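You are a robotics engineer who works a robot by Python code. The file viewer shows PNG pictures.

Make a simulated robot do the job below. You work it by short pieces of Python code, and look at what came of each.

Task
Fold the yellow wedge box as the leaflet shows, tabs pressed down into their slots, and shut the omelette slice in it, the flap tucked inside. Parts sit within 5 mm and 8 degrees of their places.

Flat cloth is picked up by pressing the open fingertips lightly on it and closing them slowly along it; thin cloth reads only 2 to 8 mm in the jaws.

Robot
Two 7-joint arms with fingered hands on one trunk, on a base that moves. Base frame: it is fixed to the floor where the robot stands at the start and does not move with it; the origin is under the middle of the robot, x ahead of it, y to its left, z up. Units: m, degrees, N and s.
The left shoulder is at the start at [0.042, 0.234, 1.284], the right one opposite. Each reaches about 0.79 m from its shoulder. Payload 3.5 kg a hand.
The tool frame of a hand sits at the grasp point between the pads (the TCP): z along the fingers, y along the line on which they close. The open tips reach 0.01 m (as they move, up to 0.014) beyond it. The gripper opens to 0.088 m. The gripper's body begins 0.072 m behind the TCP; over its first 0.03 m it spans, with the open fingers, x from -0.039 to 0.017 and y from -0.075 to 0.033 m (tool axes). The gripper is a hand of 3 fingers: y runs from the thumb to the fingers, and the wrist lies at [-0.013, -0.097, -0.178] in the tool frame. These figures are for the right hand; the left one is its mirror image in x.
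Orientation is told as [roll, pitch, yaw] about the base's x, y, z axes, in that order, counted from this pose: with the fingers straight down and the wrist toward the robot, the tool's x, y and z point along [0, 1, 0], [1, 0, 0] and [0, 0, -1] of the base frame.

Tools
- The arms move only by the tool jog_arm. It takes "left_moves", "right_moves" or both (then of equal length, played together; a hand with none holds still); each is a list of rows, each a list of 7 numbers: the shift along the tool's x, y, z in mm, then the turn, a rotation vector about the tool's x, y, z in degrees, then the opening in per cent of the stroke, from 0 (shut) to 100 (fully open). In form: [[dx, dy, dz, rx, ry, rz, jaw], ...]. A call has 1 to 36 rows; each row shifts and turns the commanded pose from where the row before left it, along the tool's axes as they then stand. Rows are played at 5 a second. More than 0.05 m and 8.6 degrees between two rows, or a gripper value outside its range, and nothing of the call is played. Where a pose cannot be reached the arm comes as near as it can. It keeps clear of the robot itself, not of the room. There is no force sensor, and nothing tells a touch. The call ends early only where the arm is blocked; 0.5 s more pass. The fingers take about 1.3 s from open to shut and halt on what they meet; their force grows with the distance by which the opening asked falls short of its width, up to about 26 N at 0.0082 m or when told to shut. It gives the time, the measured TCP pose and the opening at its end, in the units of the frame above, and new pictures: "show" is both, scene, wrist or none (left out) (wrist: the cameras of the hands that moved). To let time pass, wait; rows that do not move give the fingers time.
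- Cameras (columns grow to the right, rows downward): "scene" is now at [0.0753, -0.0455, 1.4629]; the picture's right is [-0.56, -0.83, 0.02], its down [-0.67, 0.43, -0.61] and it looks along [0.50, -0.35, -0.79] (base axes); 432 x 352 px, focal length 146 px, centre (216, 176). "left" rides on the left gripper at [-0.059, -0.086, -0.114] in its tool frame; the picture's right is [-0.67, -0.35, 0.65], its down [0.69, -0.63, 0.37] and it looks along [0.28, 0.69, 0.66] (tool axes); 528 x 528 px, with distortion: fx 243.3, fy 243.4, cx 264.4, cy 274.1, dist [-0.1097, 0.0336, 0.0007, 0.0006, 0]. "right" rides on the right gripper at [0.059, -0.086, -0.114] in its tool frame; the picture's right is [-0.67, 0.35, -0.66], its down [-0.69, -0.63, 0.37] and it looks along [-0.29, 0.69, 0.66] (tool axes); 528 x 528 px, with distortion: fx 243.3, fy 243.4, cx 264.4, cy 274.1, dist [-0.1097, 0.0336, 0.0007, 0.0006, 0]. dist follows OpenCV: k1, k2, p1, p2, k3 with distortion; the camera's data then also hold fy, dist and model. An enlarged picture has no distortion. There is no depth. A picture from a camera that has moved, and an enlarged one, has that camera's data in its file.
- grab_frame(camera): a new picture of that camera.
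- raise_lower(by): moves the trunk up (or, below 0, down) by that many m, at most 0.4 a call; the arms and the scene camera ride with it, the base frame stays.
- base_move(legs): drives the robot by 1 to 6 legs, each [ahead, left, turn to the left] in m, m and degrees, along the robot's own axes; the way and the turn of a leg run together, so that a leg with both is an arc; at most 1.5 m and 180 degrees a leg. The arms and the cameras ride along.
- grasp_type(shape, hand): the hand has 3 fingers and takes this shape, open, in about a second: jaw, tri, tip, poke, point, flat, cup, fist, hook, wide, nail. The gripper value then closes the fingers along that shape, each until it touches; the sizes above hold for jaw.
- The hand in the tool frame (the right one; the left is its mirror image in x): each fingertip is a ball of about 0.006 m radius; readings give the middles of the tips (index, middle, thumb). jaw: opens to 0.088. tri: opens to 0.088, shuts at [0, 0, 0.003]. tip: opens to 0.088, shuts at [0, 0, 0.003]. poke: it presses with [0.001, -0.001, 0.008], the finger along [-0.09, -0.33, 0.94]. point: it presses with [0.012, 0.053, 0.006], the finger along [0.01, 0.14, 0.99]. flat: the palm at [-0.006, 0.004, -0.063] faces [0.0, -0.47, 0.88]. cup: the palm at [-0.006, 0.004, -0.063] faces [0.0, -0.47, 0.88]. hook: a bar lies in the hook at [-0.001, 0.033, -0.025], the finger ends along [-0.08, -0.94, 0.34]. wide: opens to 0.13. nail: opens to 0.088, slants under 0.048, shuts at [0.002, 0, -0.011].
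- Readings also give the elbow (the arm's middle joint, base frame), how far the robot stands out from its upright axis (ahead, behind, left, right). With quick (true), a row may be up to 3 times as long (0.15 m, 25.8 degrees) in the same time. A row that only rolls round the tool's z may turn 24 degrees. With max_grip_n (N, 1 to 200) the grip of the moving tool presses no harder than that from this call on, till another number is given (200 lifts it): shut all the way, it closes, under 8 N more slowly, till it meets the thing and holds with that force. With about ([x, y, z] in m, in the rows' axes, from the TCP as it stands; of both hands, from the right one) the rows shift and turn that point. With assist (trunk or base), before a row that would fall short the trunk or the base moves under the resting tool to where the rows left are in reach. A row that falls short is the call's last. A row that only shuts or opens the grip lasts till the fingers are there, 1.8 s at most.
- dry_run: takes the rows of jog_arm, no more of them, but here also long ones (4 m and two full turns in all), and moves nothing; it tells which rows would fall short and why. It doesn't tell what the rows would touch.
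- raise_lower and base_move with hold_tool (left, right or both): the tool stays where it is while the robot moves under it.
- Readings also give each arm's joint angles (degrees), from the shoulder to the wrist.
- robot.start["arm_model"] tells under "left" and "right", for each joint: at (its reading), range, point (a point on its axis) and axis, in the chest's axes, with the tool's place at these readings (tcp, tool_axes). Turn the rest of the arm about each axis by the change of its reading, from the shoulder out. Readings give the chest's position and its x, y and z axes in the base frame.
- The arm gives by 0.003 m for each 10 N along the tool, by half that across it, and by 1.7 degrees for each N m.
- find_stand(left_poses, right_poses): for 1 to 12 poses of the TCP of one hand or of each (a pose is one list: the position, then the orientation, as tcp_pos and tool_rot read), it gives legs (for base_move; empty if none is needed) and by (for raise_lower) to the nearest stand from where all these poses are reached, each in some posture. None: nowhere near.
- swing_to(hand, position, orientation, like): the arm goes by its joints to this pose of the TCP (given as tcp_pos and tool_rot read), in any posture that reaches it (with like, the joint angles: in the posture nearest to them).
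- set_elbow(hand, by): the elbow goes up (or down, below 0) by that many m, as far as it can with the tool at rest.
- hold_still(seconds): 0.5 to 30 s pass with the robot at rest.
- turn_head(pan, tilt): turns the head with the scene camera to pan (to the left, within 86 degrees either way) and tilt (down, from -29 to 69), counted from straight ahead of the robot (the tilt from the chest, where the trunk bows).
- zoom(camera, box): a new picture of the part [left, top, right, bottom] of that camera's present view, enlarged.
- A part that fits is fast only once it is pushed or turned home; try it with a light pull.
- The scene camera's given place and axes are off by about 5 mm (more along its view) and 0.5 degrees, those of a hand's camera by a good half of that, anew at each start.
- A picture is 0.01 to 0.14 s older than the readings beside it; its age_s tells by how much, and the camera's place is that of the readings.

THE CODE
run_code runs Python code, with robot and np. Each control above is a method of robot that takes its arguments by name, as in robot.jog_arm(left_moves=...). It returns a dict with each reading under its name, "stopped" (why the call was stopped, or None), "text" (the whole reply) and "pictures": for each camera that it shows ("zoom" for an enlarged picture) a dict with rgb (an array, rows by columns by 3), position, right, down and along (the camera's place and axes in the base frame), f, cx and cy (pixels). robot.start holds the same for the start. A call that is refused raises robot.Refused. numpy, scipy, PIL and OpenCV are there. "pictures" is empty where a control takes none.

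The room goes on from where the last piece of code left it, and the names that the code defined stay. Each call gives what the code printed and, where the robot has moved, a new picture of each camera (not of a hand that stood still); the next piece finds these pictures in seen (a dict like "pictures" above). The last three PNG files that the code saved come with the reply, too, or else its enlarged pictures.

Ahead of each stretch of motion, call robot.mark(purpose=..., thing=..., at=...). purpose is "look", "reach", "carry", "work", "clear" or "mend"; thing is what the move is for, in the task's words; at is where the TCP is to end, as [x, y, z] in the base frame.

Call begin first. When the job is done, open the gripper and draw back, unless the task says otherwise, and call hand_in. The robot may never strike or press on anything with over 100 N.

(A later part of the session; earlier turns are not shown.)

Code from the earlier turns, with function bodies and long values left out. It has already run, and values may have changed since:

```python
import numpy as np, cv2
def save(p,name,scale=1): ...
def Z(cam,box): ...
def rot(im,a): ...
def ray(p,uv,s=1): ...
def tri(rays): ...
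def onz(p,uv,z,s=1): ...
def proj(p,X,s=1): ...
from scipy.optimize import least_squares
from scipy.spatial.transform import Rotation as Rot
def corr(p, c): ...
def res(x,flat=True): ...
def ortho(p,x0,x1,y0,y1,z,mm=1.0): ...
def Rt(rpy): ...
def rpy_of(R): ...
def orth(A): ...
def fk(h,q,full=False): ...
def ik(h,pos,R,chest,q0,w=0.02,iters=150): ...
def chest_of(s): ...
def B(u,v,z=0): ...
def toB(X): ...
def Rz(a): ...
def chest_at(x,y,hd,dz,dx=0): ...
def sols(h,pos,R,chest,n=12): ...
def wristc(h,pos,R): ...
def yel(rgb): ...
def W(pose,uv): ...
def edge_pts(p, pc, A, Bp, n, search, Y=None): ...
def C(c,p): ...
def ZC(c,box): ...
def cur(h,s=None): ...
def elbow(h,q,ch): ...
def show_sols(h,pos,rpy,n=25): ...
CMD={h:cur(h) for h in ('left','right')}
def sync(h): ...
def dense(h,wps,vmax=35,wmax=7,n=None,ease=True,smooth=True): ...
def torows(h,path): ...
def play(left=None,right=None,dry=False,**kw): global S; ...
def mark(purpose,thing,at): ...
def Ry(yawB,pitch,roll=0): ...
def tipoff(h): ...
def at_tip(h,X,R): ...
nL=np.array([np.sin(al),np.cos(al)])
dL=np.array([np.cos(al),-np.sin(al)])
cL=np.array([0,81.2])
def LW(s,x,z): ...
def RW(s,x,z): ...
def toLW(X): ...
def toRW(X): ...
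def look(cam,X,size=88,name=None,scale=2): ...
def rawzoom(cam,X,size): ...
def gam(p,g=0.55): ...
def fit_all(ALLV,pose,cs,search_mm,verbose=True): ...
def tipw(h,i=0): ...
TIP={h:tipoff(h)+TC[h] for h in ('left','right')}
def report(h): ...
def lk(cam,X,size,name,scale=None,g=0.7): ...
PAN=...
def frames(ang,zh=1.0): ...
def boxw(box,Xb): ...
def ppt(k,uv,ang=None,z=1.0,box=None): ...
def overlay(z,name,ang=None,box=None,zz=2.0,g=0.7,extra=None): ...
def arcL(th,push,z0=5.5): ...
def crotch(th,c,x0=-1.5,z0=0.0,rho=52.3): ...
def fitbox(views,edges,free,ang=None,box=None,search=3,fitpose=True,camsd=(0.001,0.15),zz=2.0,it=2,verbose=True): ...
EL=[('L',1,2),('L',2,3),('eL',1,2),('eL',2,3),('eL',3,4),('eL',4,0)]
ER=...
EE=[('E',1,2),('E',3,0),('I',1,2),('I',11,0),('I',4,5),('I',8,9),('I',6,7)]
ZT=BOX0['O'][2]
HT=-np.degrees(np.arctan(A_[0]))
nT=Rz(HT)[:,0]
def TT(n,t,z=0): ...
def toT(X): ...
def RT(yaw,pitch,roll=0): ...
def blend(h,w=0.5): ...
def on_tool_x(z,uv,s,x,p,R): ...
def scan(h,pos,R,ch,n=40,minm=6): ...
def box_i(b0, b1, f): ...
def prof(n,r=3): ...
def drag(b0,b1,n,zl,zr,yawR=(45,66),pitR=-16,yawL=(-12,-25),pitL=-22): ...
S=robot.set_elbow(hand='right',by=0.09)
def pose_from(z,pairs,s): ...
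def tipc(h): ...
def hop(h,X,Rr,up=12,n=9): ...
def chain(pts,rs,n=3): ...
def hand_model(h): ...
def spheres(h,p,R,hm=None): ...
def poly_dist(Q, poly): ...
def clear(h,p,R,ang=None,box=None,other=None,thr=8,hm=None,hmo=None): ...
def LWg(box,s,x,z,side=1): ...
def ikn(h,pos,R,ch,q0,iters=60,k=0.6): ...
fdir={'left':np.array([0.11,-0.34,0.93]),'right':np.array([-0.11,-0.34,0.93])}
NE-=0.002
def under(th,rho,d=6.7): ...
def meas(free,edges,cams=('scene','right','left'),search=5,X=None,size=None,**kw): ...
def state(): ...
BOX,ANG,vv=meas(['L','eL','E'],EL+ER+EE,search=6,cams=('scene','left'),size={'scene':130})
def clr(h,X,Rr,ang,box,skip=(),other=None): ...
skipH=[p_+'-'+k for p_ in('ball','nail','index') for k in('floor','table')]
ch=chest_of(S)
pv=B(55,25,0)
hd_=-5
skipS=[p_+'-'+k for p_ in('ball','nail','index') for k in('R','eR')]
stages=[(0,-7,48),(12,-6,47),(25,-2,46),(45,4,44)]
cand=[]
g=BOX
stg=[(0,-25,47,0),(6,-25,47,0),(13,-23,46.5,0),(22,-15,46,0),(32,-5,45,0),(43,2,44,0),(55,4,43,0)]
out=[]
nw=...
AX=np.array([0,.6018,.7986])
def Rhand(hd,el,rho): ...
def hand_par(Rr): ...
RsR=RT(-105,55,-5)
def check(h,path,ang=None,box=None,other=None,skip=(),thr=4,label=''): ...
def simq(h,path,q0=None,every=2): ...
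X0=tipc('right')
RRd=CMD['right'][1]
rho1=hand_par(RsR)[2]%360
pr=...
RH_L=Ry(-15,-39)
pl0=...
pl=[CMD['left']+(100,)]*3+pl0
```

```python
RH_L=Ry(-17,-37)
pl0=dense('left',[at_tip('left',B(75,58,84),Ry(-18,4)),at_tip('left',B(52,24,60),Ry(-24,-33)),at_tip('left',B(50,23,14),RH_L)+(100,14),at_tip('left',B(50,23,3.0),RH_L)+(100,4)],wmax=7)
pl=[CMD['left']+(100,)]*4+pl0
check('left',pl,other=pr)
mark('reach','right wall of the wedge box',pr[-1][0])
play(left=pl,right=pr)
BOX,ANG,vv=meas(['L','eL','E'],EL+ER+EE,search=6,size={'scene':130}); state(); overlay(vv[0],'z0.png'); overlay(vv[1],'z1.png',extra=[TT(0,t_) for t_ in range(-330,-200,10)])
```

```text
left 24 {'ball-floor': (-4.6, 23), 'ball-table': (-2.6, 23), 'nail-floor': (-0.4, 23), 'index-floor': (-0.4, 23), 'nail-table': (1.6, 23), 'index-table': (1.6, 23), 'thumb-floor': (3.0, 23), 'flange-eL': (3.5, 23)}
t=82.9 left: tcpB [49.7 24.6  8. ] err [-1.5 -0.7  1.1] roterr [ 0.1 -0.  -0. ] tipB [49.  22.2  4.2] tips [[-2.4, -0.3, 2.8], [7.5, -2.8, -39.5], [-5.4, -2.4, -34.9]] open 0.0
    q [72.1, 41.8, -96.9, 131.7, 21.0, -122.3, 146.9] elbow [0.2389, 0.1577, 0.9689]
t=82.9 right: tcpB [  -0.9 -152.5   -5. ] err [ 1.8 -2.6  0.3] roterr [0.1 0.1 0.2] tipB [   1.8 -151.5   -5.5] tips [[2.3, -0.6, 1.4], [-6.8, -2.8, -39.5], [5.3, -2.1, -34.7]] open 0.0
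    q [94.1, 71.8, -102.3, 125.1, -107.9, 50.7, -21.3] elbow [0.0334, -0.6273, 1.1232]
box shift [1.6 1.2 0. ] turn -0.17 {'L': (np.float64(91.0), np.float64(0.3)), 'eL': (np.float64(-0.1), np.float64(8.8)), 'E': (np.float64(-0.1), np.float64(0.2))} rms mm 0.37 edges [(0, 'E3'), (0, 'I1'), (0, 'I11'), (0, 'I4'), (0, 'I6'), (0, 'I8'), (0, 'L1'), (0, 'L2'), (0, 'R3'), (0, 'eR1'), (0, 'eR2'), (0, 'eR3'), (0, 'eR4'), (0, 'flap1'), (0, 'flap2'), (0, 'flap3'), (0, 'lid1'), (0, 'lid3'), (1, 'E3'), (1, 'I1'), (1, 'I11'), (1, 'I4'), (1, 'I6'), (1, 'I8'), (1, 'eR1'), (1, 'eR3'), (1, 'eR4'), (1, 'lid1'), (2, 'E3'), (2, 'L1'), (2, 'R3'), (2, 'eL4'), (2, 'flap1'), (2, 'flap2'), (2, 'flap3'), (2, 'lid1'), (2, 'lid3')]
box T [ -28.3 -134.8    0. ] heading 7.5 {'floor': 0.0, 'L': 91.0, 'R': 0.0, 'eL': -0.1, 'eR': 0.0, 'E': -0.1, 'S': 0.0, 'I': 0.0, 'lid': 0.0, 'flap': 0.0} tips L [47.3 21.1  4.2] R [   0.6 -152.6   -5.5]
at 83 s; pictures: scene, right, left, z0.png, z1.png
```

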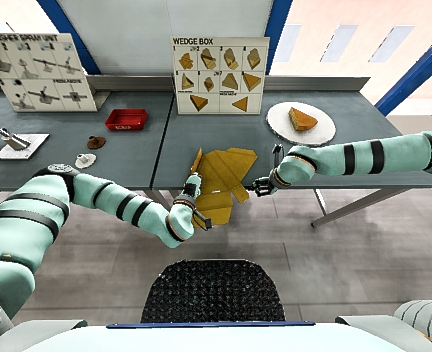

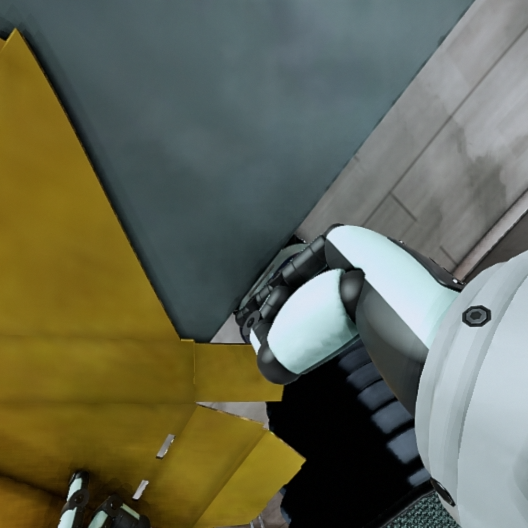

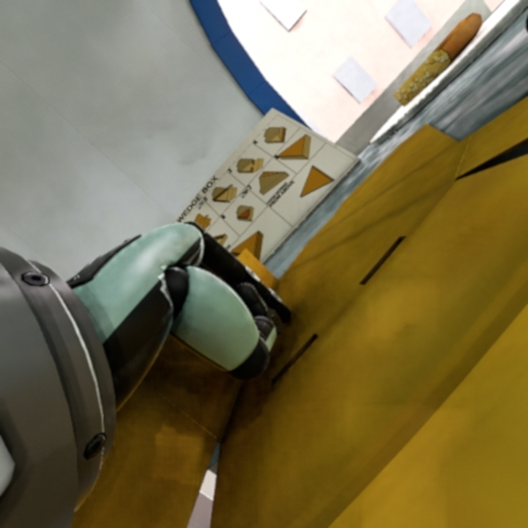

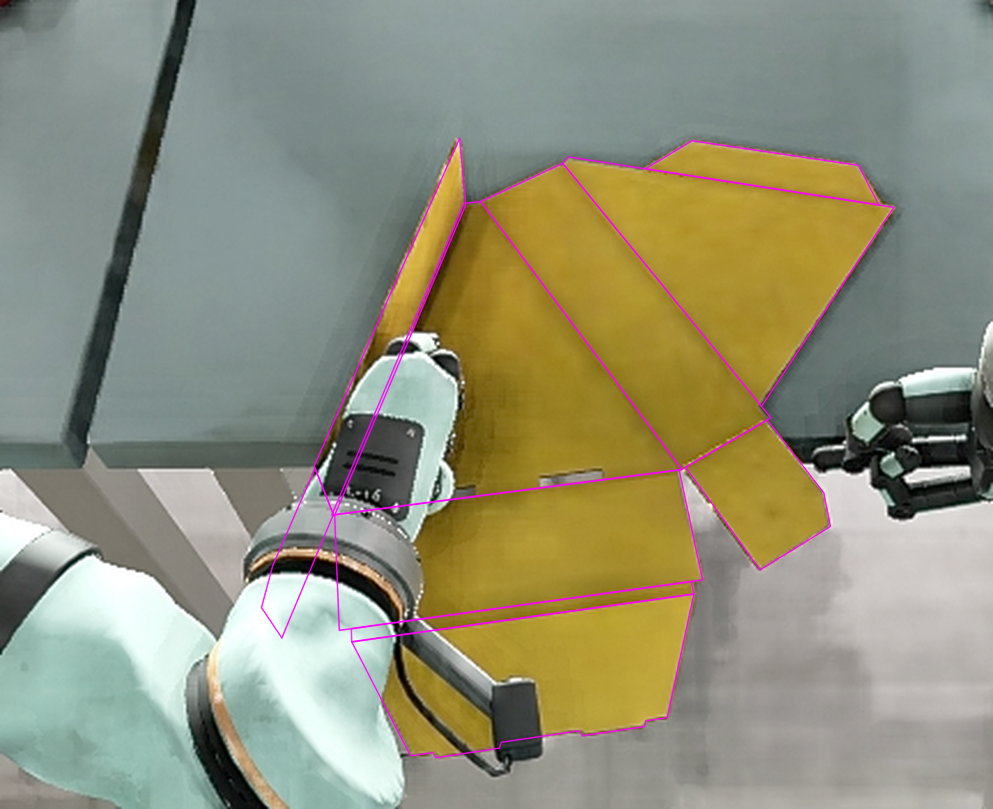

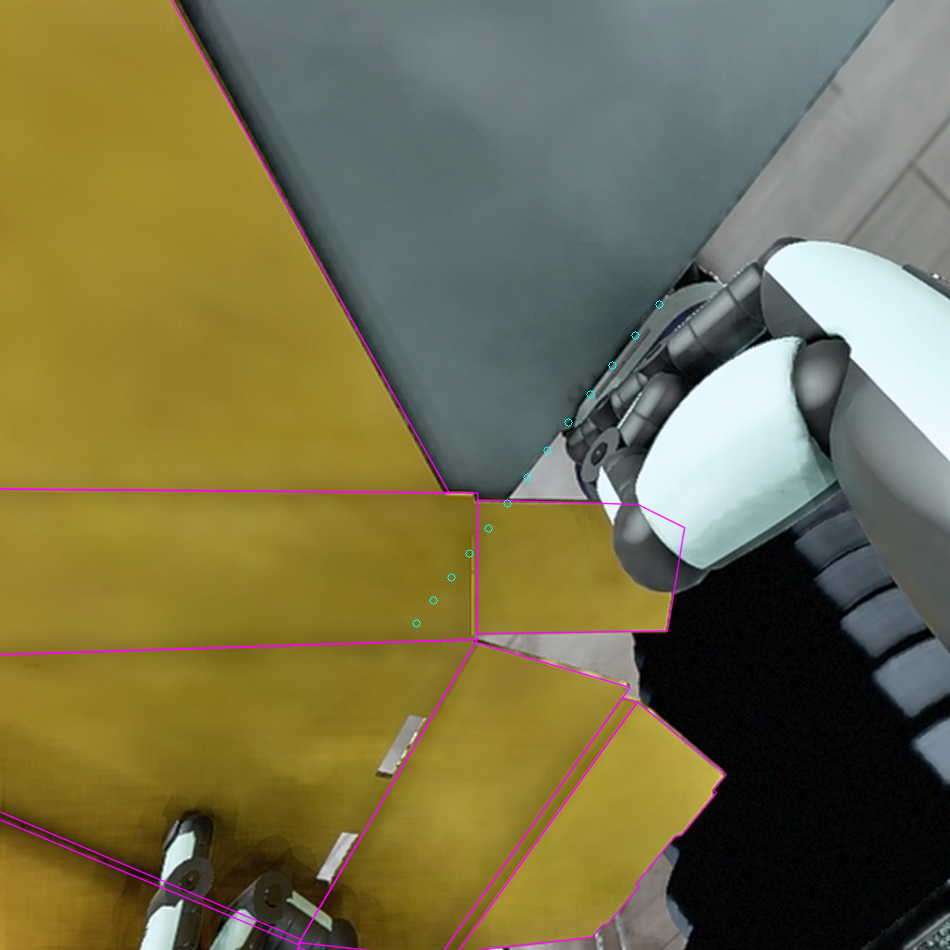

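```python
blend('right',0.5)
print(toT(RW(-25,46,0)))
pl=[at_tip('left',tipc('left')+[0,0,-0.0013],RH_L)+(100,),at_tip('left',tipc('left')+[0,0,-0.0026],RH_L)+(100,)]
stg=[(0,-25,46.5),(5,-25,46.5),(11,-23,46.5),(19,-17,46),(28,-8,45),(37,0,44),(45,4,44),(50,5,44)]
pr=[at_tip('right',RW(-27,58,-7.5),RsR)+(100,),at_tip('right',RW(-26,52,-7.5),RsR)+(100,)]+[at_tip('right',RW(s_,*under(th,rho)),RsR)+(100,) for th,s_,rho in stg]
check('right',pr,ang=[{'L':90}]*2+[{'L':90,'R':x[0]} for x in stg],skip=skipS)
mark('work','right wall of the wedge box',pr[-1][0])
play(left=pl,right=pr)
ANG['R']=46
a=lk('scene',B(50,-40,30),130,'z0.png'); overlay(a,'z0.png'); b=lk('left',B(40,-60,30),400,'z1.png'); overlay(b,'z1.png')
```

```text
[ -15.2561 -267.5801    0.    ]
 right 10 {'ball-table': (3.9, 0), 'index-table': (3.3, 0), 'index-lid': (3.4, 9)}
t=85.3 left: tcpB [47.8 24.3  7.2] err [-1.7  0.   2.9] roterr [-0.  -0.3 -0. ] tipB [48.9 22.1  4.8] tips [[-1.6, 1.8, 2.6], [7.5, -2.8, -39.5], [-5.4, -2.4, -34.9]] open 0.0
    q [72.0, 42.0, -97.0, 131.7, 20.7, -122.3, 146.9] elbow [0.2365, 0.157, 0.9708]
t=85.3 right: tcpB [  15.3 -114.1   30.5] err [-0.2 -2.4 -0.6] roterr [-0.   0.1  0.3] tipB [  16.7 -112.4   25.2] tips [[1.2, 3.2, 4.4], [-7.0, -3.9, -39.8], [5.3, -2.1, -34.7]] open 0.0
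    q [98.8, 66.3, -98.2, 123.5, -104.8, 56.1, -18.6] elbow [0.0602, -0.6053, 1.1344]
at 85 s; pictures: scene, right, z0.png, z1.png
```

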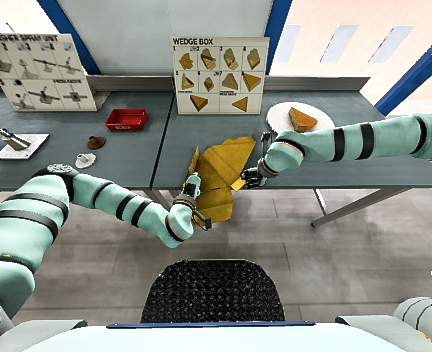

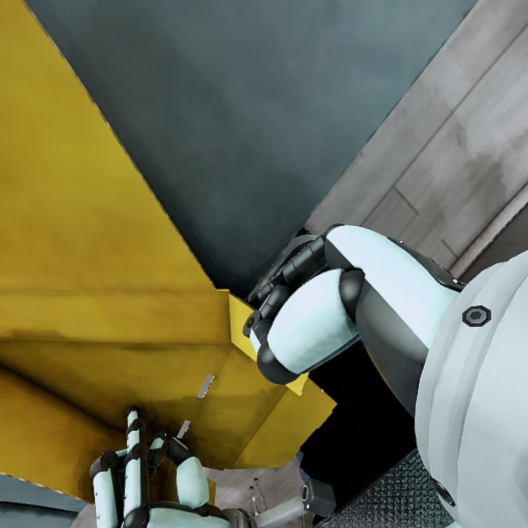

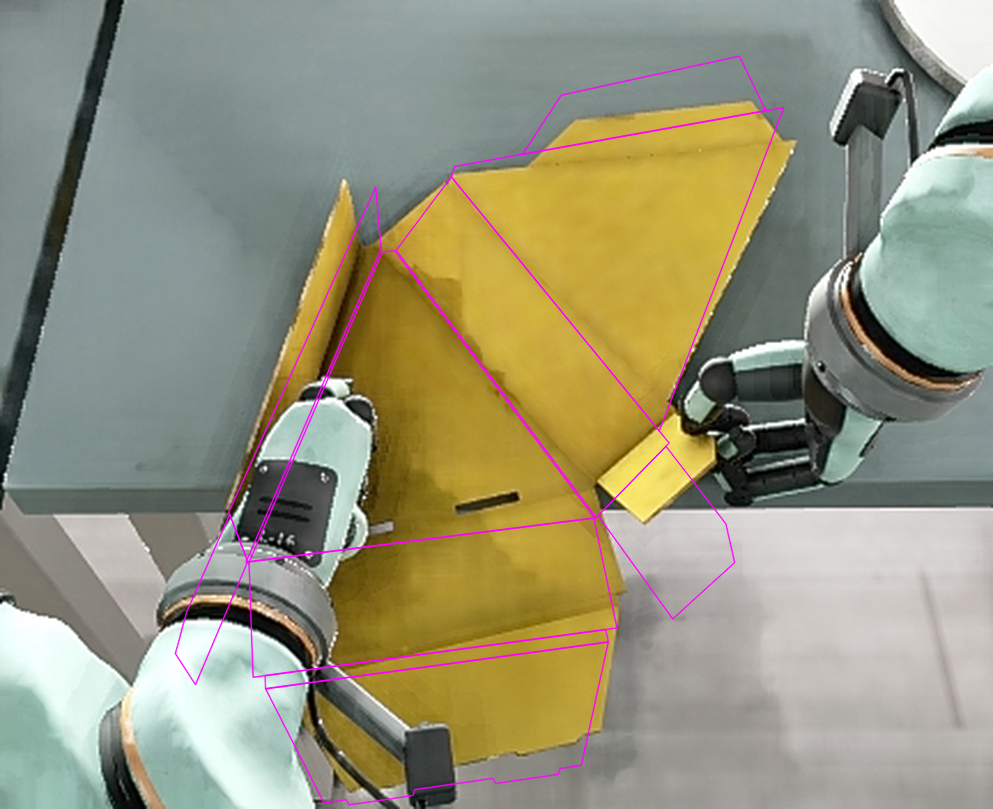

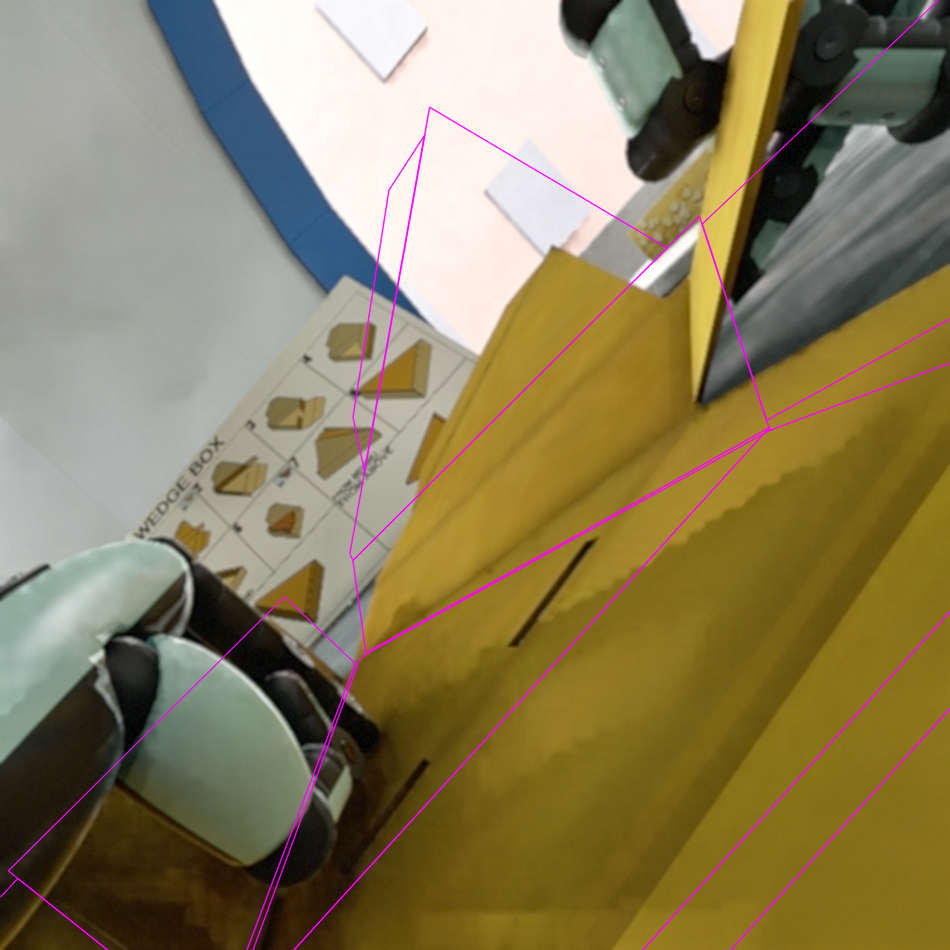

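```python
def boxR(box): 
    t=box.get('t',(0,0)); return Rz(box['h'])@Rot.from_rotvec(np.radians([t[0],t[1],0])).as_matrix()
def boxw(box,Xb):
    Xb=np.atleast_2d(Xb); return box['O']+(Xb@boxR(box).T)/1000
def fitpts(obs,free,box=None,ang=None,tilt=False,zz=1.5,camsd=(1.0,0.2),fixpose=False):
    """obs: list of (view,uv(scaled),panel,(u,v))"""
    box=dict(box or BOX); ang=dict(ang or ANG); views=[]
    for o in obs:
        if not any(o[0] is v for v in views): views.append(o[0])
    def unpack(x):
        b=dict(O=box['O']+x[:3]/1000,h=box['h']+x[3],t=(x[4],x[5]) if tilt else (0,0)); an=dict(ang)
        for k,d in zip(free,x[6:]): an[k]=ang[k]+d
        return b,an,x[6+len(free):].reshape(-1,6)
    def res(x):
        b,an,G=unpack(x); F=frames(an); cams=[corr(z,np.r_[g_[:3]/1000,np.radians(g_[3:])]) for z,g_ in zip(views,G)]; r=[]
        for z,uv,k,q in obs:
            c_=cams[[i for i,v in enumerate(views) if v is z][0]]; X=boxw(b,F[k][0]@np.r_[q,zz]+F[k][1])[0]
            r.append((proj(c_,X,z['s'])[0]-uv)/z['s']/c_['f']*((X-c_['position'])@c_['along'])/0.001)
        pw=0.01 if fixpose else 50
        r+=[(G[:,:3]/camsd[0]).ravel(),(G[:,3:]/camsd[1]).ravel(),x[[0,1,3]]/pw,[(b['O'][2]-ZT)*1000/(20 if tilt else 0.01)],x[4:6]/20,x[6:6+len(free)]/90]
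        return np.concatenate(r)
    s=least_squares(res,np.zeros(6+len(free)+6*len(views)),loss='soft_l1'); b,an,G=unpack(s.x)
    sd=np.sqrt(np.diag(np.linalg.pinv(s.jac.T@s.jac)))
    print('T',toT(b['O']).round(1),'hd',round(b['h']-HT,1),'tilt',np.round(b['t'],1),{k:(round(an[k],1),round(e,1)) for k,e in zip(free,sd[6:])},'res',np.linalg.norm(s.fun[:2*len(obs)].reshape(-1,2),axis=1).round(1))
    return b,an,[corr(z,np.r_[g_[:3]/1000,np.radians(g_[3:])]) for z,g_ in zip(views,G)]
c=dict(C('right',robot.grab_frame(camera='right')['pictures']['right']),s=1)
obs=[(a,(344,179),'L',(195,52.4)),(a,(362,245),'floor',(174,4.6)),(a,(597,484),'floor',(0,-81.2)),(a,(797,141),'lid',(138.7,-226.1)),(a,(752,101),'flap',(170.6,-215.5)),(a,(576,120),'flap',(201.5,-127.2)),(a,(530,166),'flap',(184.6,-97.4)),(a,(644,522),'eR',(-53.5,-105.9)),(a,(625,592),'E',(-54.4,-79.7)),(a,(601,731),'I',(-110.8,-53)),(a,(350,792),'I',(-110.8,53)),(a,(519,493),'floor',(5.3,-44.6)),(a,(455,505),'floor',(5.3,-15)),
(b,(553,247),'lid',(138.7,-226.1)),(b,(665,296),'lid',(27.8,-126)),(b,(700,404),'floor',(0,-81.2)),(b,(515,647),'floor',(1.1,-15)),(b,(598,540),'floor',(1.1,-44.6)),
(c,(217,290),'lid',(27.8,-126)),(c,(231,342),'floor',(0,-81.2)),(c,(300,396),'eR',(-53.5,-105.9)),(c,(336,402),'I',(-110.8,-53)),(c,(230,290),'R',(21,-129))]
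an=dict(ANG,R=25,eR=60)
bx,an,vv=fitpts(obs,['R','eR','lid','E','L'],ang=an,tilt=True)
overlay(vv[0],'z0.png',an,bx); overlay(vv[1],'z1.png',an,bx); z=lk('right',tipw('right'),200,'z2.png'); overlay(z,'z2.png',an,bx)
F=frames(an); Q=((tipw('right')-bx['O'])@boxR(bx)*1000); print('tip in box',Q)
for k in ('R','eR'):
    q=(Q-F[k][1])@F[k][0]; d=q[:2]*[1,-1]-cL; print(k,d@dL,d@nL,q[2]-1)
```

```text
T [ -22.7 -137.4    4.4] hd 11.5 tilt [-4.6  1.2] {'R': (np.float64(15.7), np.float64(1.5)), 'eR': (np.float64(43.5), np.float64(1.1)), 'lid': (np.float64(-0.1), np.float64(1.3)), 'E': (np.float64(-0.6), np.float64(1.1)), 'L': (np.float64(90.0), np.float64(1.6))} res [0.1 0.9 0.2 0.8 0.8 0.5 0.9 0.4 0.9 0.4 0.6 0.8 0.6 0.4 0.8 0.5 0.4 0.5 0.1 1.1 0.6 0.5 0.2]
tip in box [   3.4812 -110.9045   12.0282]
R -8.776699886811398 30.508358300837187 2.882119985392459
eR -8.353544734486464 30.508599428431236 -3.9421636204088175
at 85 s; pictures: z0.png, z1.png, z2.png
```

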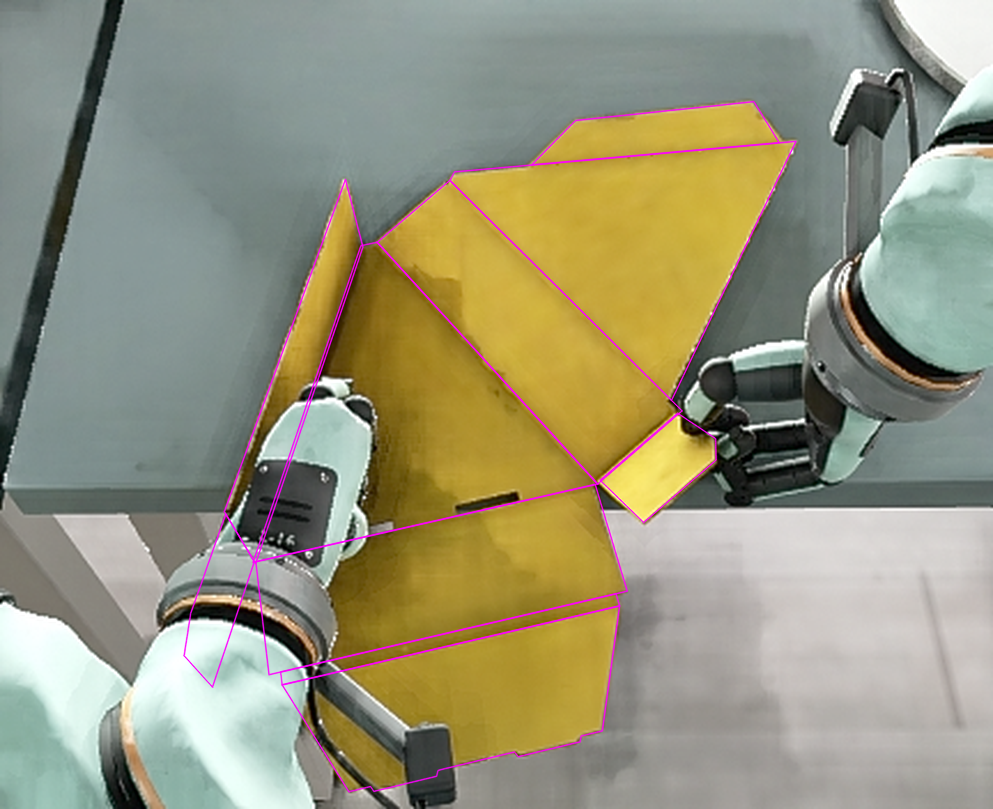

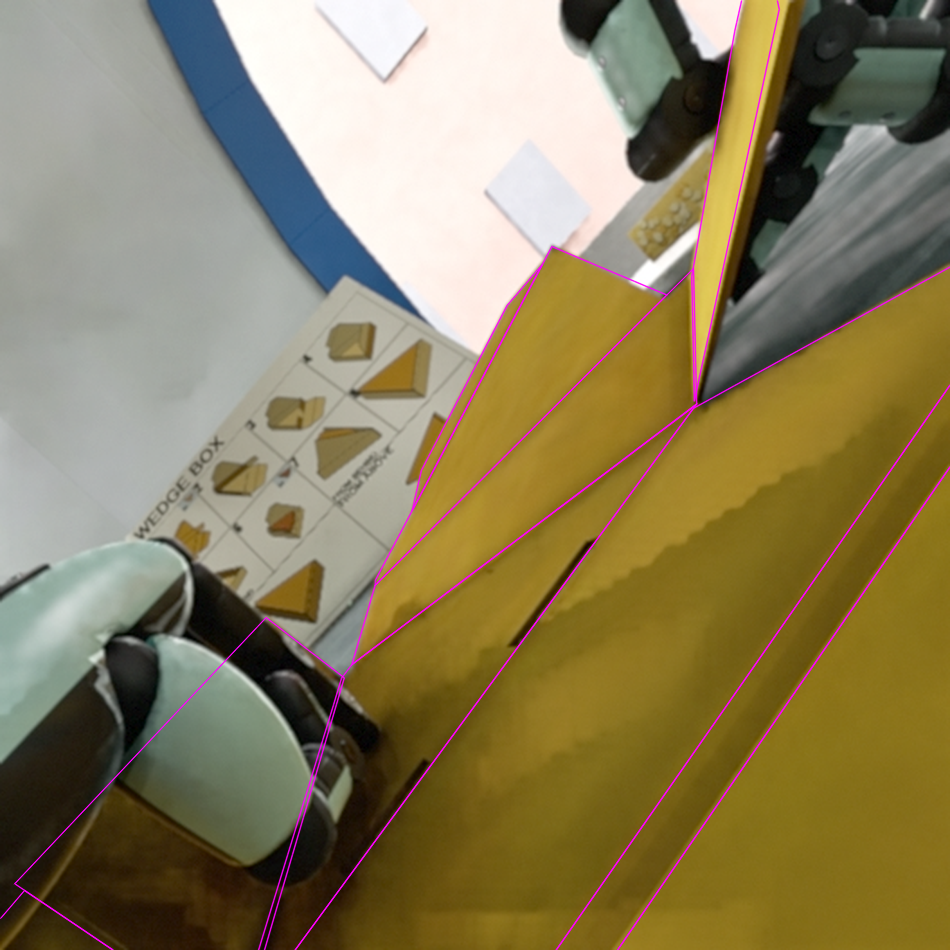

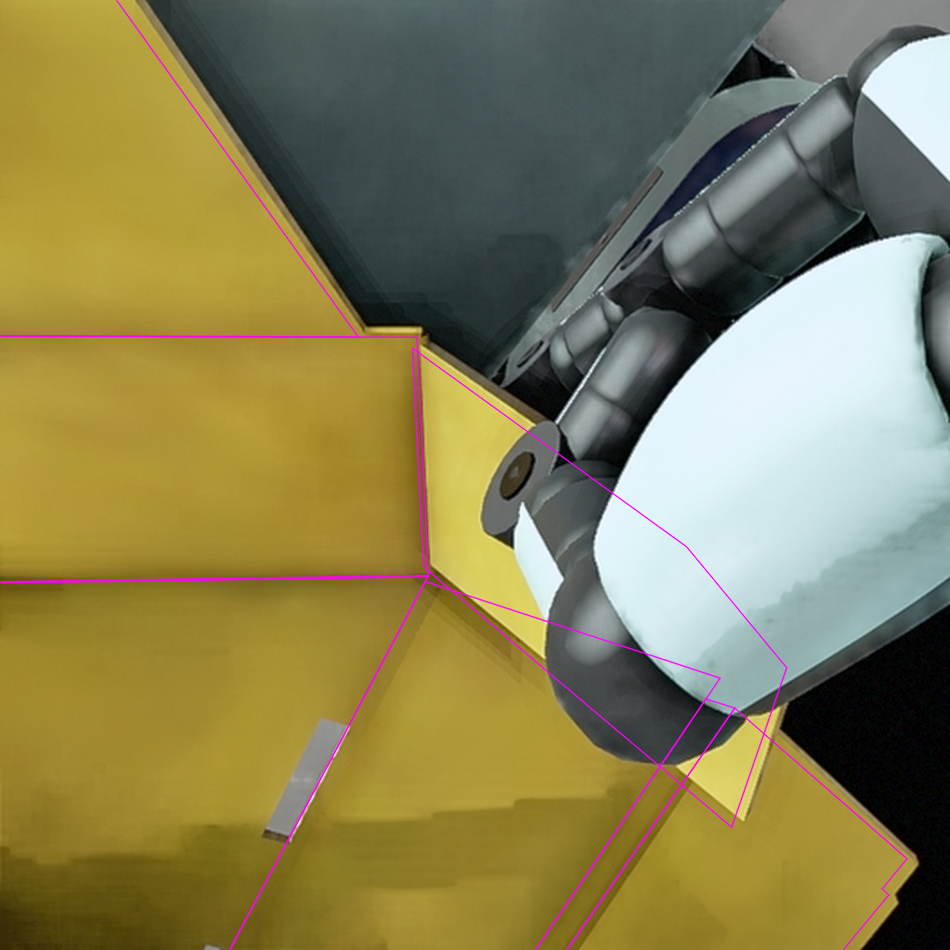

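```python
BOX,ANG=bx,an
def wallpt(side,th,s_,x,d,box=None):
    k='L' if side>0 else 'R'; F=frames({k:th})[k]; q=cL+s_*dL+x*nL
    return boxw(box or BOX,F[0]@np.array([q[0],side*q[1],1+d])+F[1])[0]
def towall(side,X,th,box=None):
    box=box or BOX; k='L' if side>0 else 'R'; F=frames({k:th})[k]; q=((X-box['O'])@boxR(box)*1000-F[1])@F[0]; d=q[:2]*[1,side]-cL
    return np.array([d@dL,d@nL,q[2]-1])
def clear(h,p,R,ang=None,box=None,other=None,thr=8,hm=None,hmo=None):
    X,r,nm=spheres(h,p,R,hm); box=box or BOX; F=frames(ang or ANG); out={}
    Xb=(X-box['O'])@boxR(box)*1000
    def rec(k,d):
        if d.min()>=thr: return
        for part in dict.fromkeys(nm):
            m=d[nm==part].min()
            if m<thr: out[f'{part}-{k}']=round(float(m),1)
    for k in PAN:
        Q=(Xb-F[k][1])@F[k][0]-[0,0,1]; rec(k,poly_dist(Q,PAN[k][3])-r)
    n_=(X@nT-NE)*1000; z_=(X[:,2]-ZT)*1000
    rec('table',np.hypot(np.maximum(-n_,0),np.maximum(z_,0))+np.minimum(z_,0)*(n_>0)-r)
    if other is not None:
        ho='left' if h=='right' else 'right'; Y,r2,nm2=spheres(ho,other[0],other[1],hmo)
        D=np.linalg.norm(X[:,None]-Y[None],axis=2)*1000-r[:,None]-r2[None]; i,j=np.unravel_index(D.argmin(),D.shape)
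        if D.min()<30: out[f'{nm[i]}-other {nm2[j]}']=round(float(D.min()),1)
    return out
w0=towall(-1,tipc('right'),15.7); print(w0,towall(-1,tipw('right'),15.7))
stg=[(16,35),(18,40),(22,43.5),(28,45),(35,45),(42,45),(48,45),(52,45)]
pr=[at_tip('right',wallpt(-1,th,w0[0]-0.8,x,w0[2]-1),RT(-105,55+max(0,th-20)*0.2,-5))+(100,) for th,x in stg]
check('right',pr,ang=[dict(ANG,R=x[0]) for x in stg],thr=3)
mark('mend','right wall of the wedge box',pr[-1][0])
play(right=pr); report('left')
ANG['R']=50
a=lk('scene',B(50,-40,30),130,'z0.png'); overlay(a,'z0.png'); b=lk('left',B(40,-60,30),400,'z1.png'); overlay(b,'z1.png'); c=lk('right',B(20,-70,30),400,'z2.png'); overlay(c,'z2.png')
```

```text
[-6.6887 30.6648  8.4335] [-8.7767 30.5085  2.8804]
 right 8 {'ball-eR': (-5.1, 0), 'nail-eR': (-1.5, 6), 'index-eR': (-6.1, 0), 'middle-eR': (0.7, 0)}
t=88.3 right: tcpB [   0.7 -102.8   49. ] err [ 0.5 -0.4 -0.6] roterr [0.1 0.2 0. ] tipB [   4.1 -100.    50.2] tips [[2.1, -2.9, 2.4], [-6.7, -2.8, -40.0], [4.8, -3.2, -34.6]] open 0.0
    q [99.0, 70.3, -96.7, 126.7, -101.5, 50.3, -18.4] elbow [0.042, -0.6163, 1.1399]
t=88.3 left: tcpB [44.7 22.6  1.1] err [-1.4 -1.9  1.2] roterr [ 0.  -0.1  0.1] tipB [45.2 20.3 -1.2] tips [[-1.8, 1.6, 2.3], [7.5, -2.8, -39.5], [-5.4, -2.4, -34.9]] open 0.0
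    q [72.0, 41.8, -96.8, 131.8, 21.0, -122.5, 146.8] elbow [0.2392, 0.1575, 0.9659]
at 88 s; pictures: scene, right, z0.png, z1.png, z2.png
```

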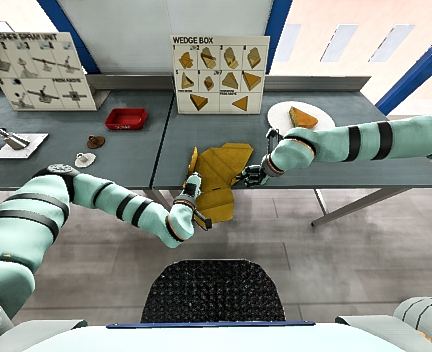

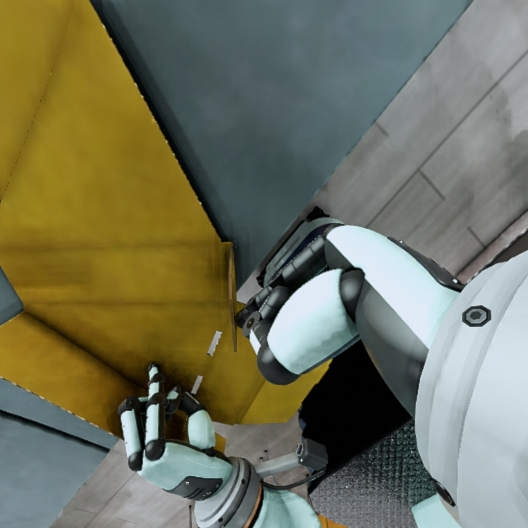

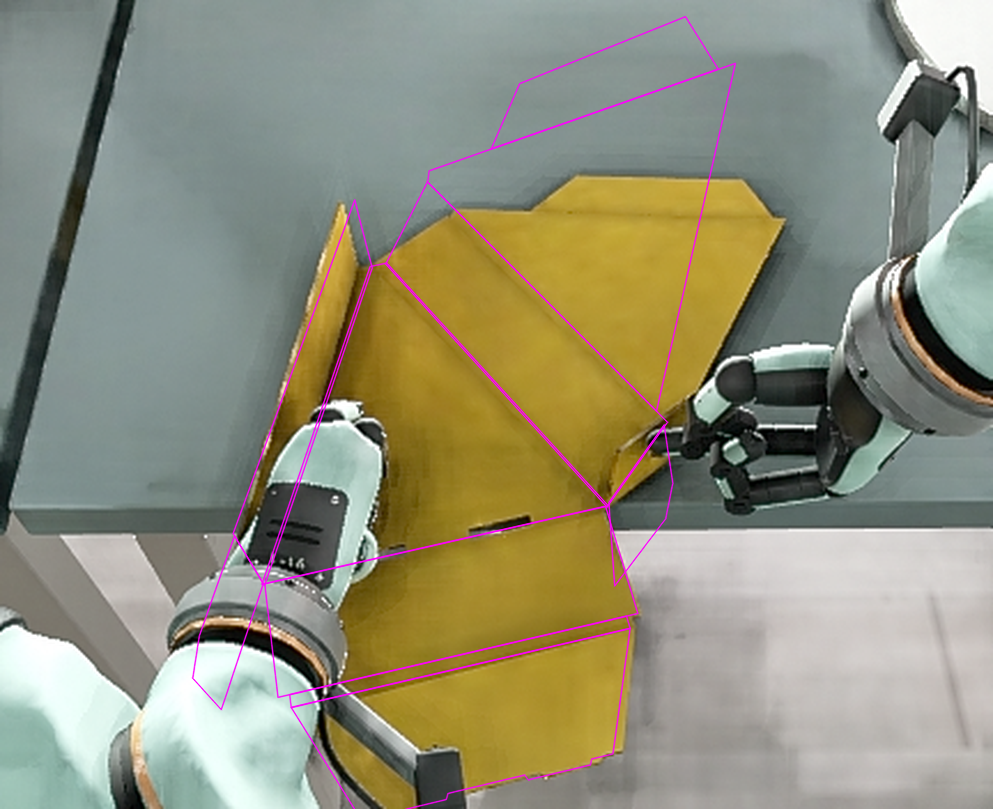

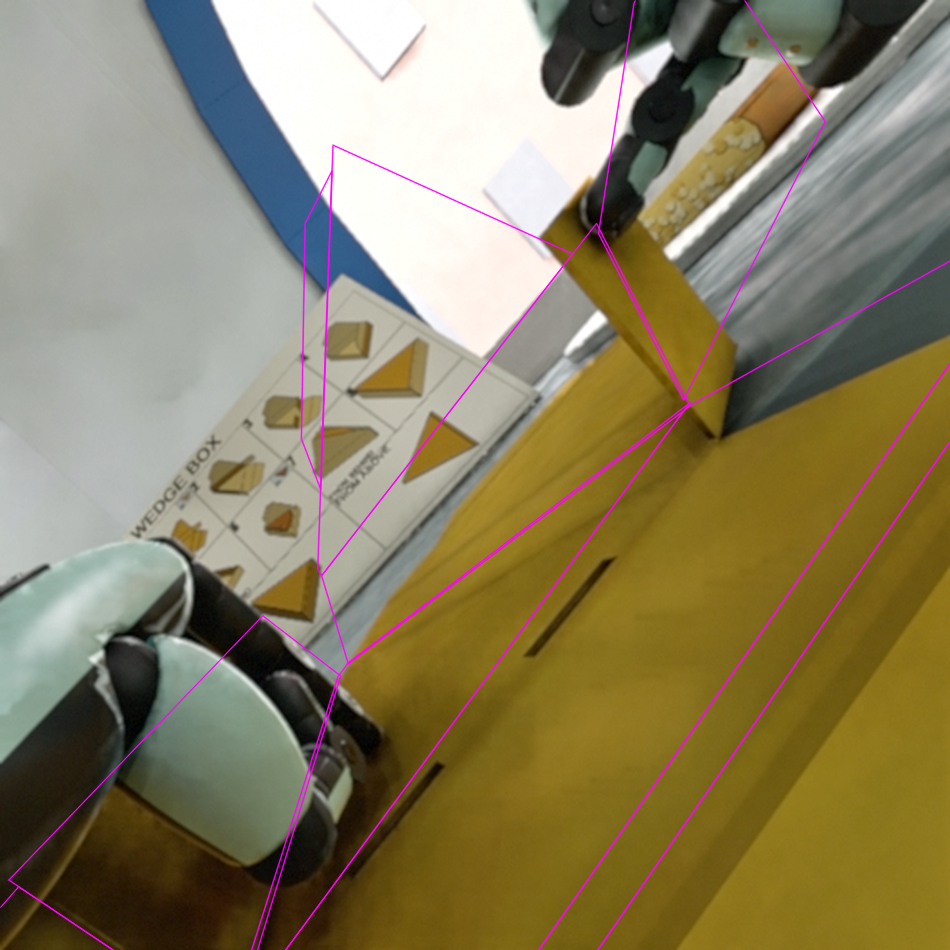

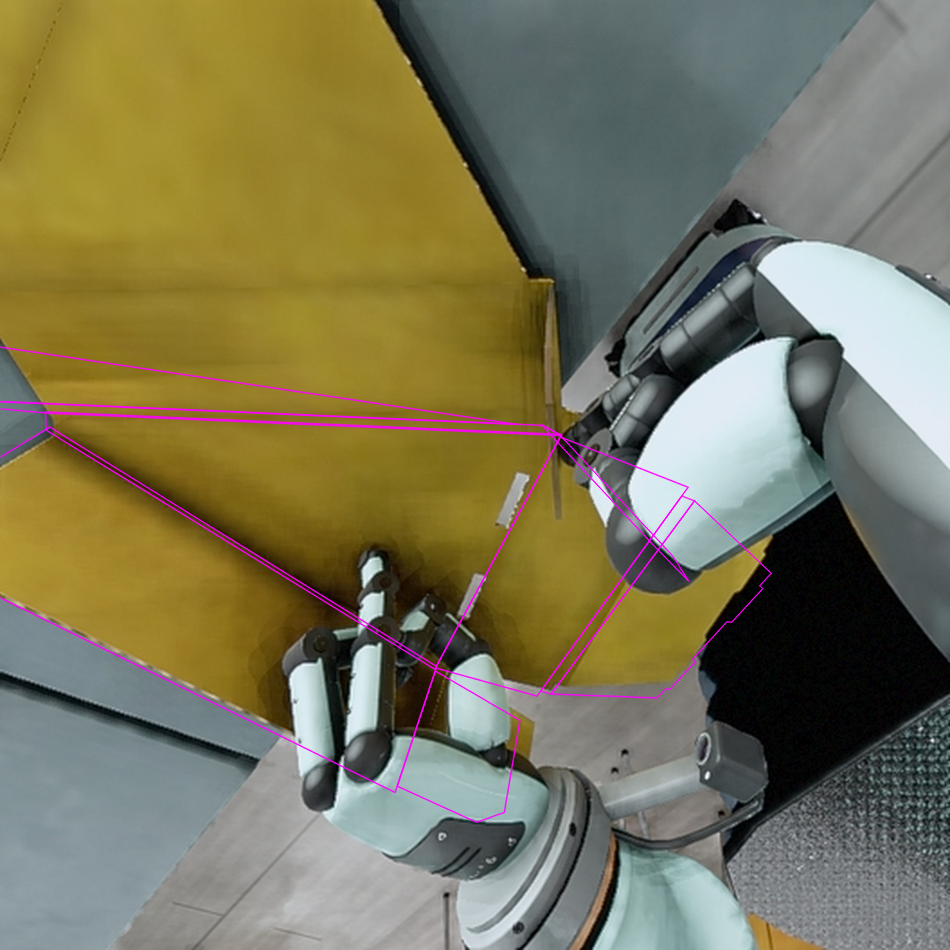

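```python
obs=[(a,(342,203),'L',(195,52.4)),(a,(371,266),'floor',(174,4.6)),(a,(609,508),'floor',(0,-81.2)),(a,(786,218),'lid',(138.7,-226.1)),(a,(742,180),'flap',(170.6,-215.5)),(a,(578,175),'flap',(201.5,-127.2)),(a,(531,211),'flap',(184.6,-97.4)),(a,(637,616),'E',(-54.4,-79.7)),(a,(622,751),'I',(-110.8,-53)),(a,(530,517),'floor',(5.3,-44.6)),(a,(469,528),'floor',(5.3,-15)),(a,(616,452),'eR',(-53.5,-105.9)),
(b,(541,234),'eR',(-53.5,-105.9)),(b,(720,438),'floor',(0,-81.2)),(b,(536,656),'floor',(1.1,-15)),(b,(613,559),'floor',(1.1,-44.6)),(b,(737,347),'R',(21,-129)),
(c,(527,279),'lid',(27.8,-126)),(c,(552,280),'R',(21,-129)),(c,(558,518),'eR',(-53.5,-105.9)),(c,(52,424),'floor',(174,4.6))]
BOX,ANG,vv=fitpts(obs,['R','eR','lid','E','L'],ang=dict(ANG,R=8,eR=85),tilt=False); state()
overlay(vv[0],'z0.png'); overlay(vv[2],'z1.png')
def topanel(k,X,ang=None,box=None):
    box=box or BOX; F=frames(ang or ANG)[k]; return ((X-box['O'])@boxR(box)*1000-F[1])@F[0]-[0,0,1]
def sxd(k,X,ang=None,box=None):
    q=topanel(k,X,ang,box); side=1 if k in('L','eL') else -1; d=q[:2]*[1,side]-cL; return np.array([d@dL,d@nL,q[2]])
def psxd(k,s_,x,d,ang=None,box=None):
    side=1 if k in('L','eL') else -1; q=cL+s_*dL+x*nL; return ppt(k,[q[0],side*q[1]],ang or ANG,1+d,box)[0]
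print(sxd('eR',tipw('right')),sxd('eR',tipc('right')))
```

```text
T [ -21.6 -139.8   -0. ] hd 13.8 tilt [0 0] {'R': (np.float64(4.7), np.float64(0.9)), 'eR': (np.float64(86.7), np.float64(0.8)), 'lid': (np.float64(0.2), np.float64(1.5)), 'E': (np.float64(-2.5), np.float64(2.4)), 'L': (np.float64(85.4), np.float64(1.4))} res [1.6 6.6 1.  0.4 2.  0.6 2.1 1.4 0.6 0.9 0.6 0.8 0.9 1.1 0.6 0.8 2.  0.8 0.5 0.8 3.4]
box T [ -21.6 -139.8   -0. ] heading 13.8 {'floor': 0.0, 'L': 85.4, 'R': 4.7, 'eL': -0.1, 'eR': 86.7, 'E': -2.5, 'S': 0.0, 'I': 0.0, 'lid': 0.2, 'flap': 0.0} tips L [45.5 21.   3.2] R [ -0.5 -97.6  54.7]
[-52.6011  19.1041  -3.9803] [-51.6486  18.9855  -5.3408]
at 88 s; pictures: z0.png, z1.png
```

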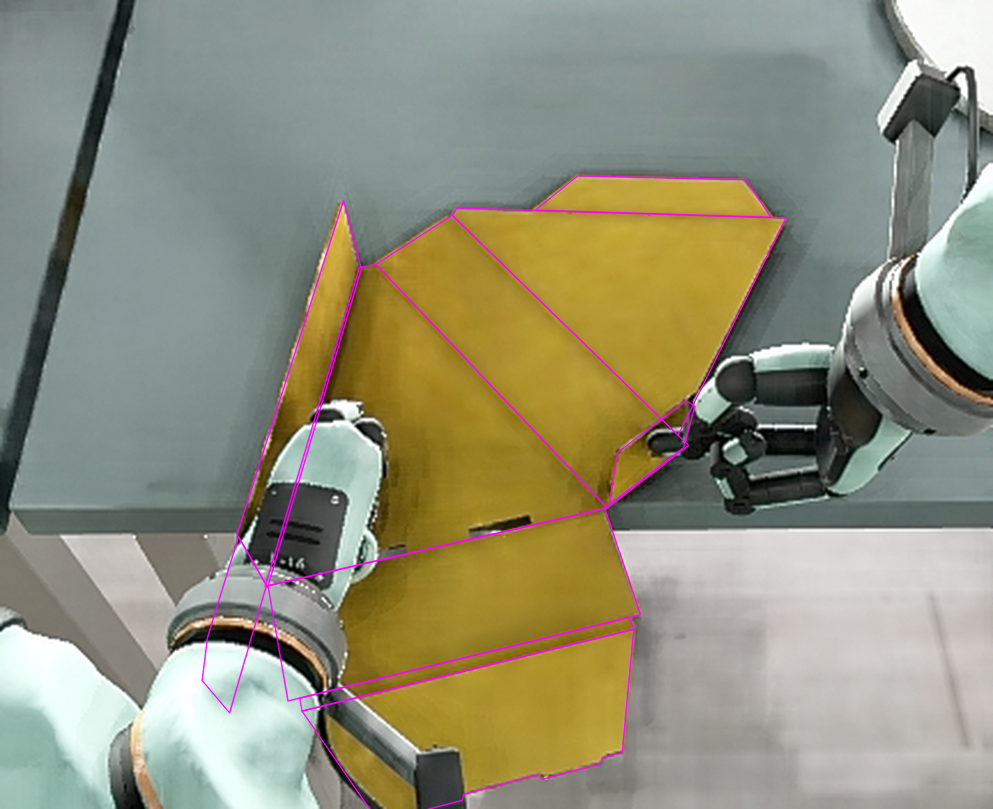

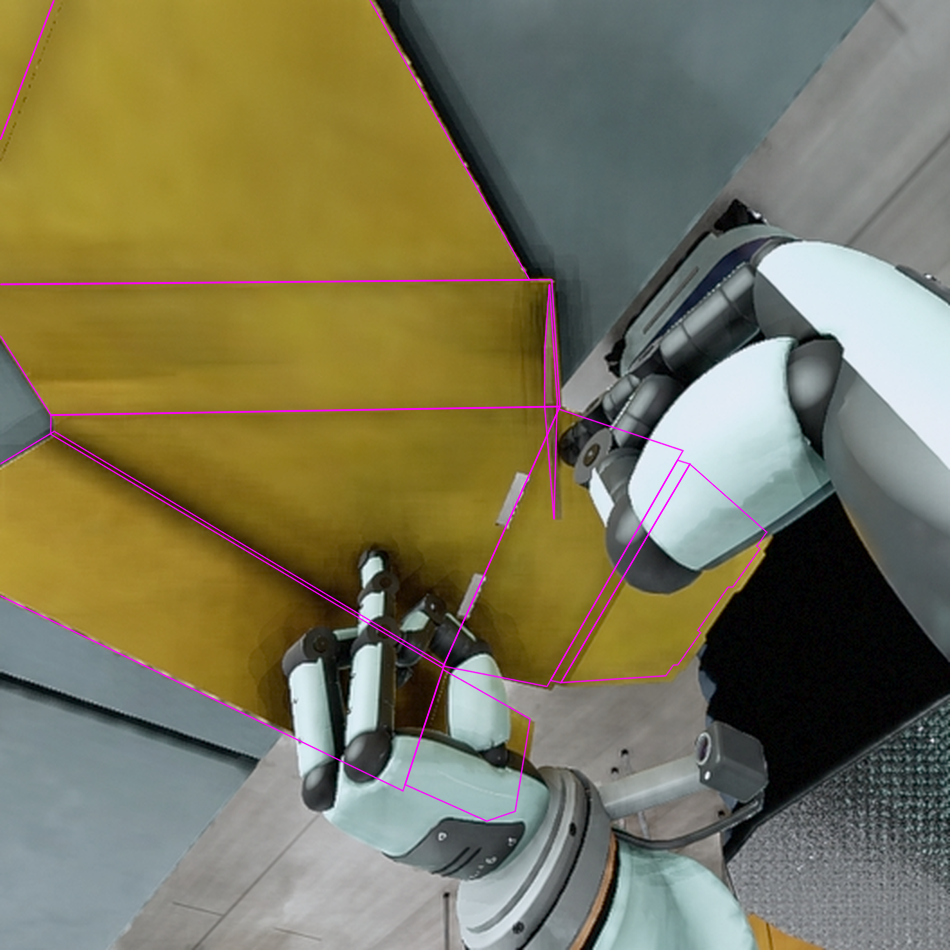

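```python
ANG.update(L=88,E=0,lid=0,R=4.7)
Ru=RT(-92,32,0)
def earp(k,e,s_,x,d): return psxd(k,s_,x,d,dict(ANG,**{k:e}))
w=[at_tip('right',earp('eR',80,-68,24,-4),RT(-102,56,-4))+(100,10),at_tip('right',earp('eR',72,-72,32,6),RT(-97,44,-2))+(100,12),at_tip('right',earp('eR',58,-50,36,14),Ru)+(100,12)]
pr=dense('right',w,ease=False,wmax=8); n0=len(pr)
es=[52,42,31,20,10,2,-3]
pr+=[at_tip('right',earp('eR',e,-48,36,8.5),Ru)+(100,) for e in es]
angs=[dict(ANG,eR=56)]*n0+[dict(ANG,eR=e) for e in es]
for i,(w_,a_) in enumerate(zip(pr,angs)): print(i,toT(w_[0]).round(0),clear('right',w_[0],w_[1],ang=a_,thr=4))
simq('right',pr,every=4); play(right=pr,dry=True)
```

```text
0 [  -5. -241.   63.] {}
1 [  -6. -245.   69.] {}
2 [  -4. -249.   73.] {}
3 [  -1. -252.   75.] {}
4 [   1. -254.   69.] {}
5 [   4. -255.   55.] {}
6 [  -2. -260.   48.] {'ball-eR': 2.9, 'nail-eR': 1.1, 'index-eR': 2.3}
7 [  -8. -265.   44.] {'ball-eR': 2.7, 'nail-eR': 0.2, 'index-eR': 3.0}
8 [ -13. -270.   37.] {'ball-eR': 2.5, 'nail-eR': -0.5, 'index-eR': 3.3}
9 [ -17. -273.   30.] {'ball-eR': 2.2, 'nail-eR': -1.0, 'index-eR': 3.6}
10 [ -19. -276.   22.] {'ball-eR': 1.9, 'nail-eR': -1.2, 'index-eR': 3.8}
11 [ -20. -278.   16.] {'ball-eR': 1.7, 'nail-eR': -1.2, 'index-eR': 3.9}
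12 [ -21. -278.   11.] {'ball-eR': 1.6, 'nail-eR': -1.2, 'index-eR': 4.0}
   0 [ 101.   71.  -97.  127. -101.   54.  -20.] 0.0 17
   4 [ 114.   60. -102.  121. -103.   76.  -28.] 0.0 23
   8 [ 112.   58. -106.  123. -110.   78.  -25.] 0.0 21
   12 [ 109.   58. -107.  125. -114.   76.  -23.] 0.0 19
every row is in reach
right fingertips at the last pose, as now bent (base frame): [[0.206, -0.325, 0.812], [0.192, -0.343, 0.848], [0.204, -0.343, 0.844]]
at 88 s; pictures: scene
```

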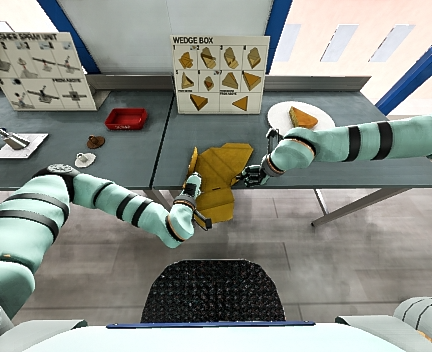

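```python
pr+=dense('right',[],n=1) if False else []
pr+=[at_tip('right',earp('eR',e,s_,x,8.5),Ru)+(100,) for e,s_,x in [(4,-48,40),(16,-46,47),(22,-44,57),(15,-43,64)]]
mark('mend','right ear of the wedge box',pr[-1][0])
play(right=pr)
ANG['eR']=25
a=lk('scene',B(30,-50,10),110,'z0.png'); overlay(a,'z0.png'); b=lk('left',B(0,-100,20),200,'z1.png'); overlay(b,'z1.png'); c=lk('right',B(10,-90,10),300,'z2.png'); overlay(c,'z2.png')
```

```text
t=92.2 right: tcpB [ -12.3 -154.2   27. ] err [ 1.   1.4 -0.1] roterr [-0.1 -0.1  0.1] tipB [ -10.  -152.9   24.9] tips [[2.0, -0.4, 2.5], [-6.7, -2.8, -40.0], [5.2, -2.0, -35.7]] open 0.0
    q [112.0, 60.4, -108.5, 121.4, -109.7, 76.4, -29.5] elbow [0.0837, -0.5733, 1.1791]
at 92 s; pictures: scene, right, z0.png, z1.png, z2.png
```

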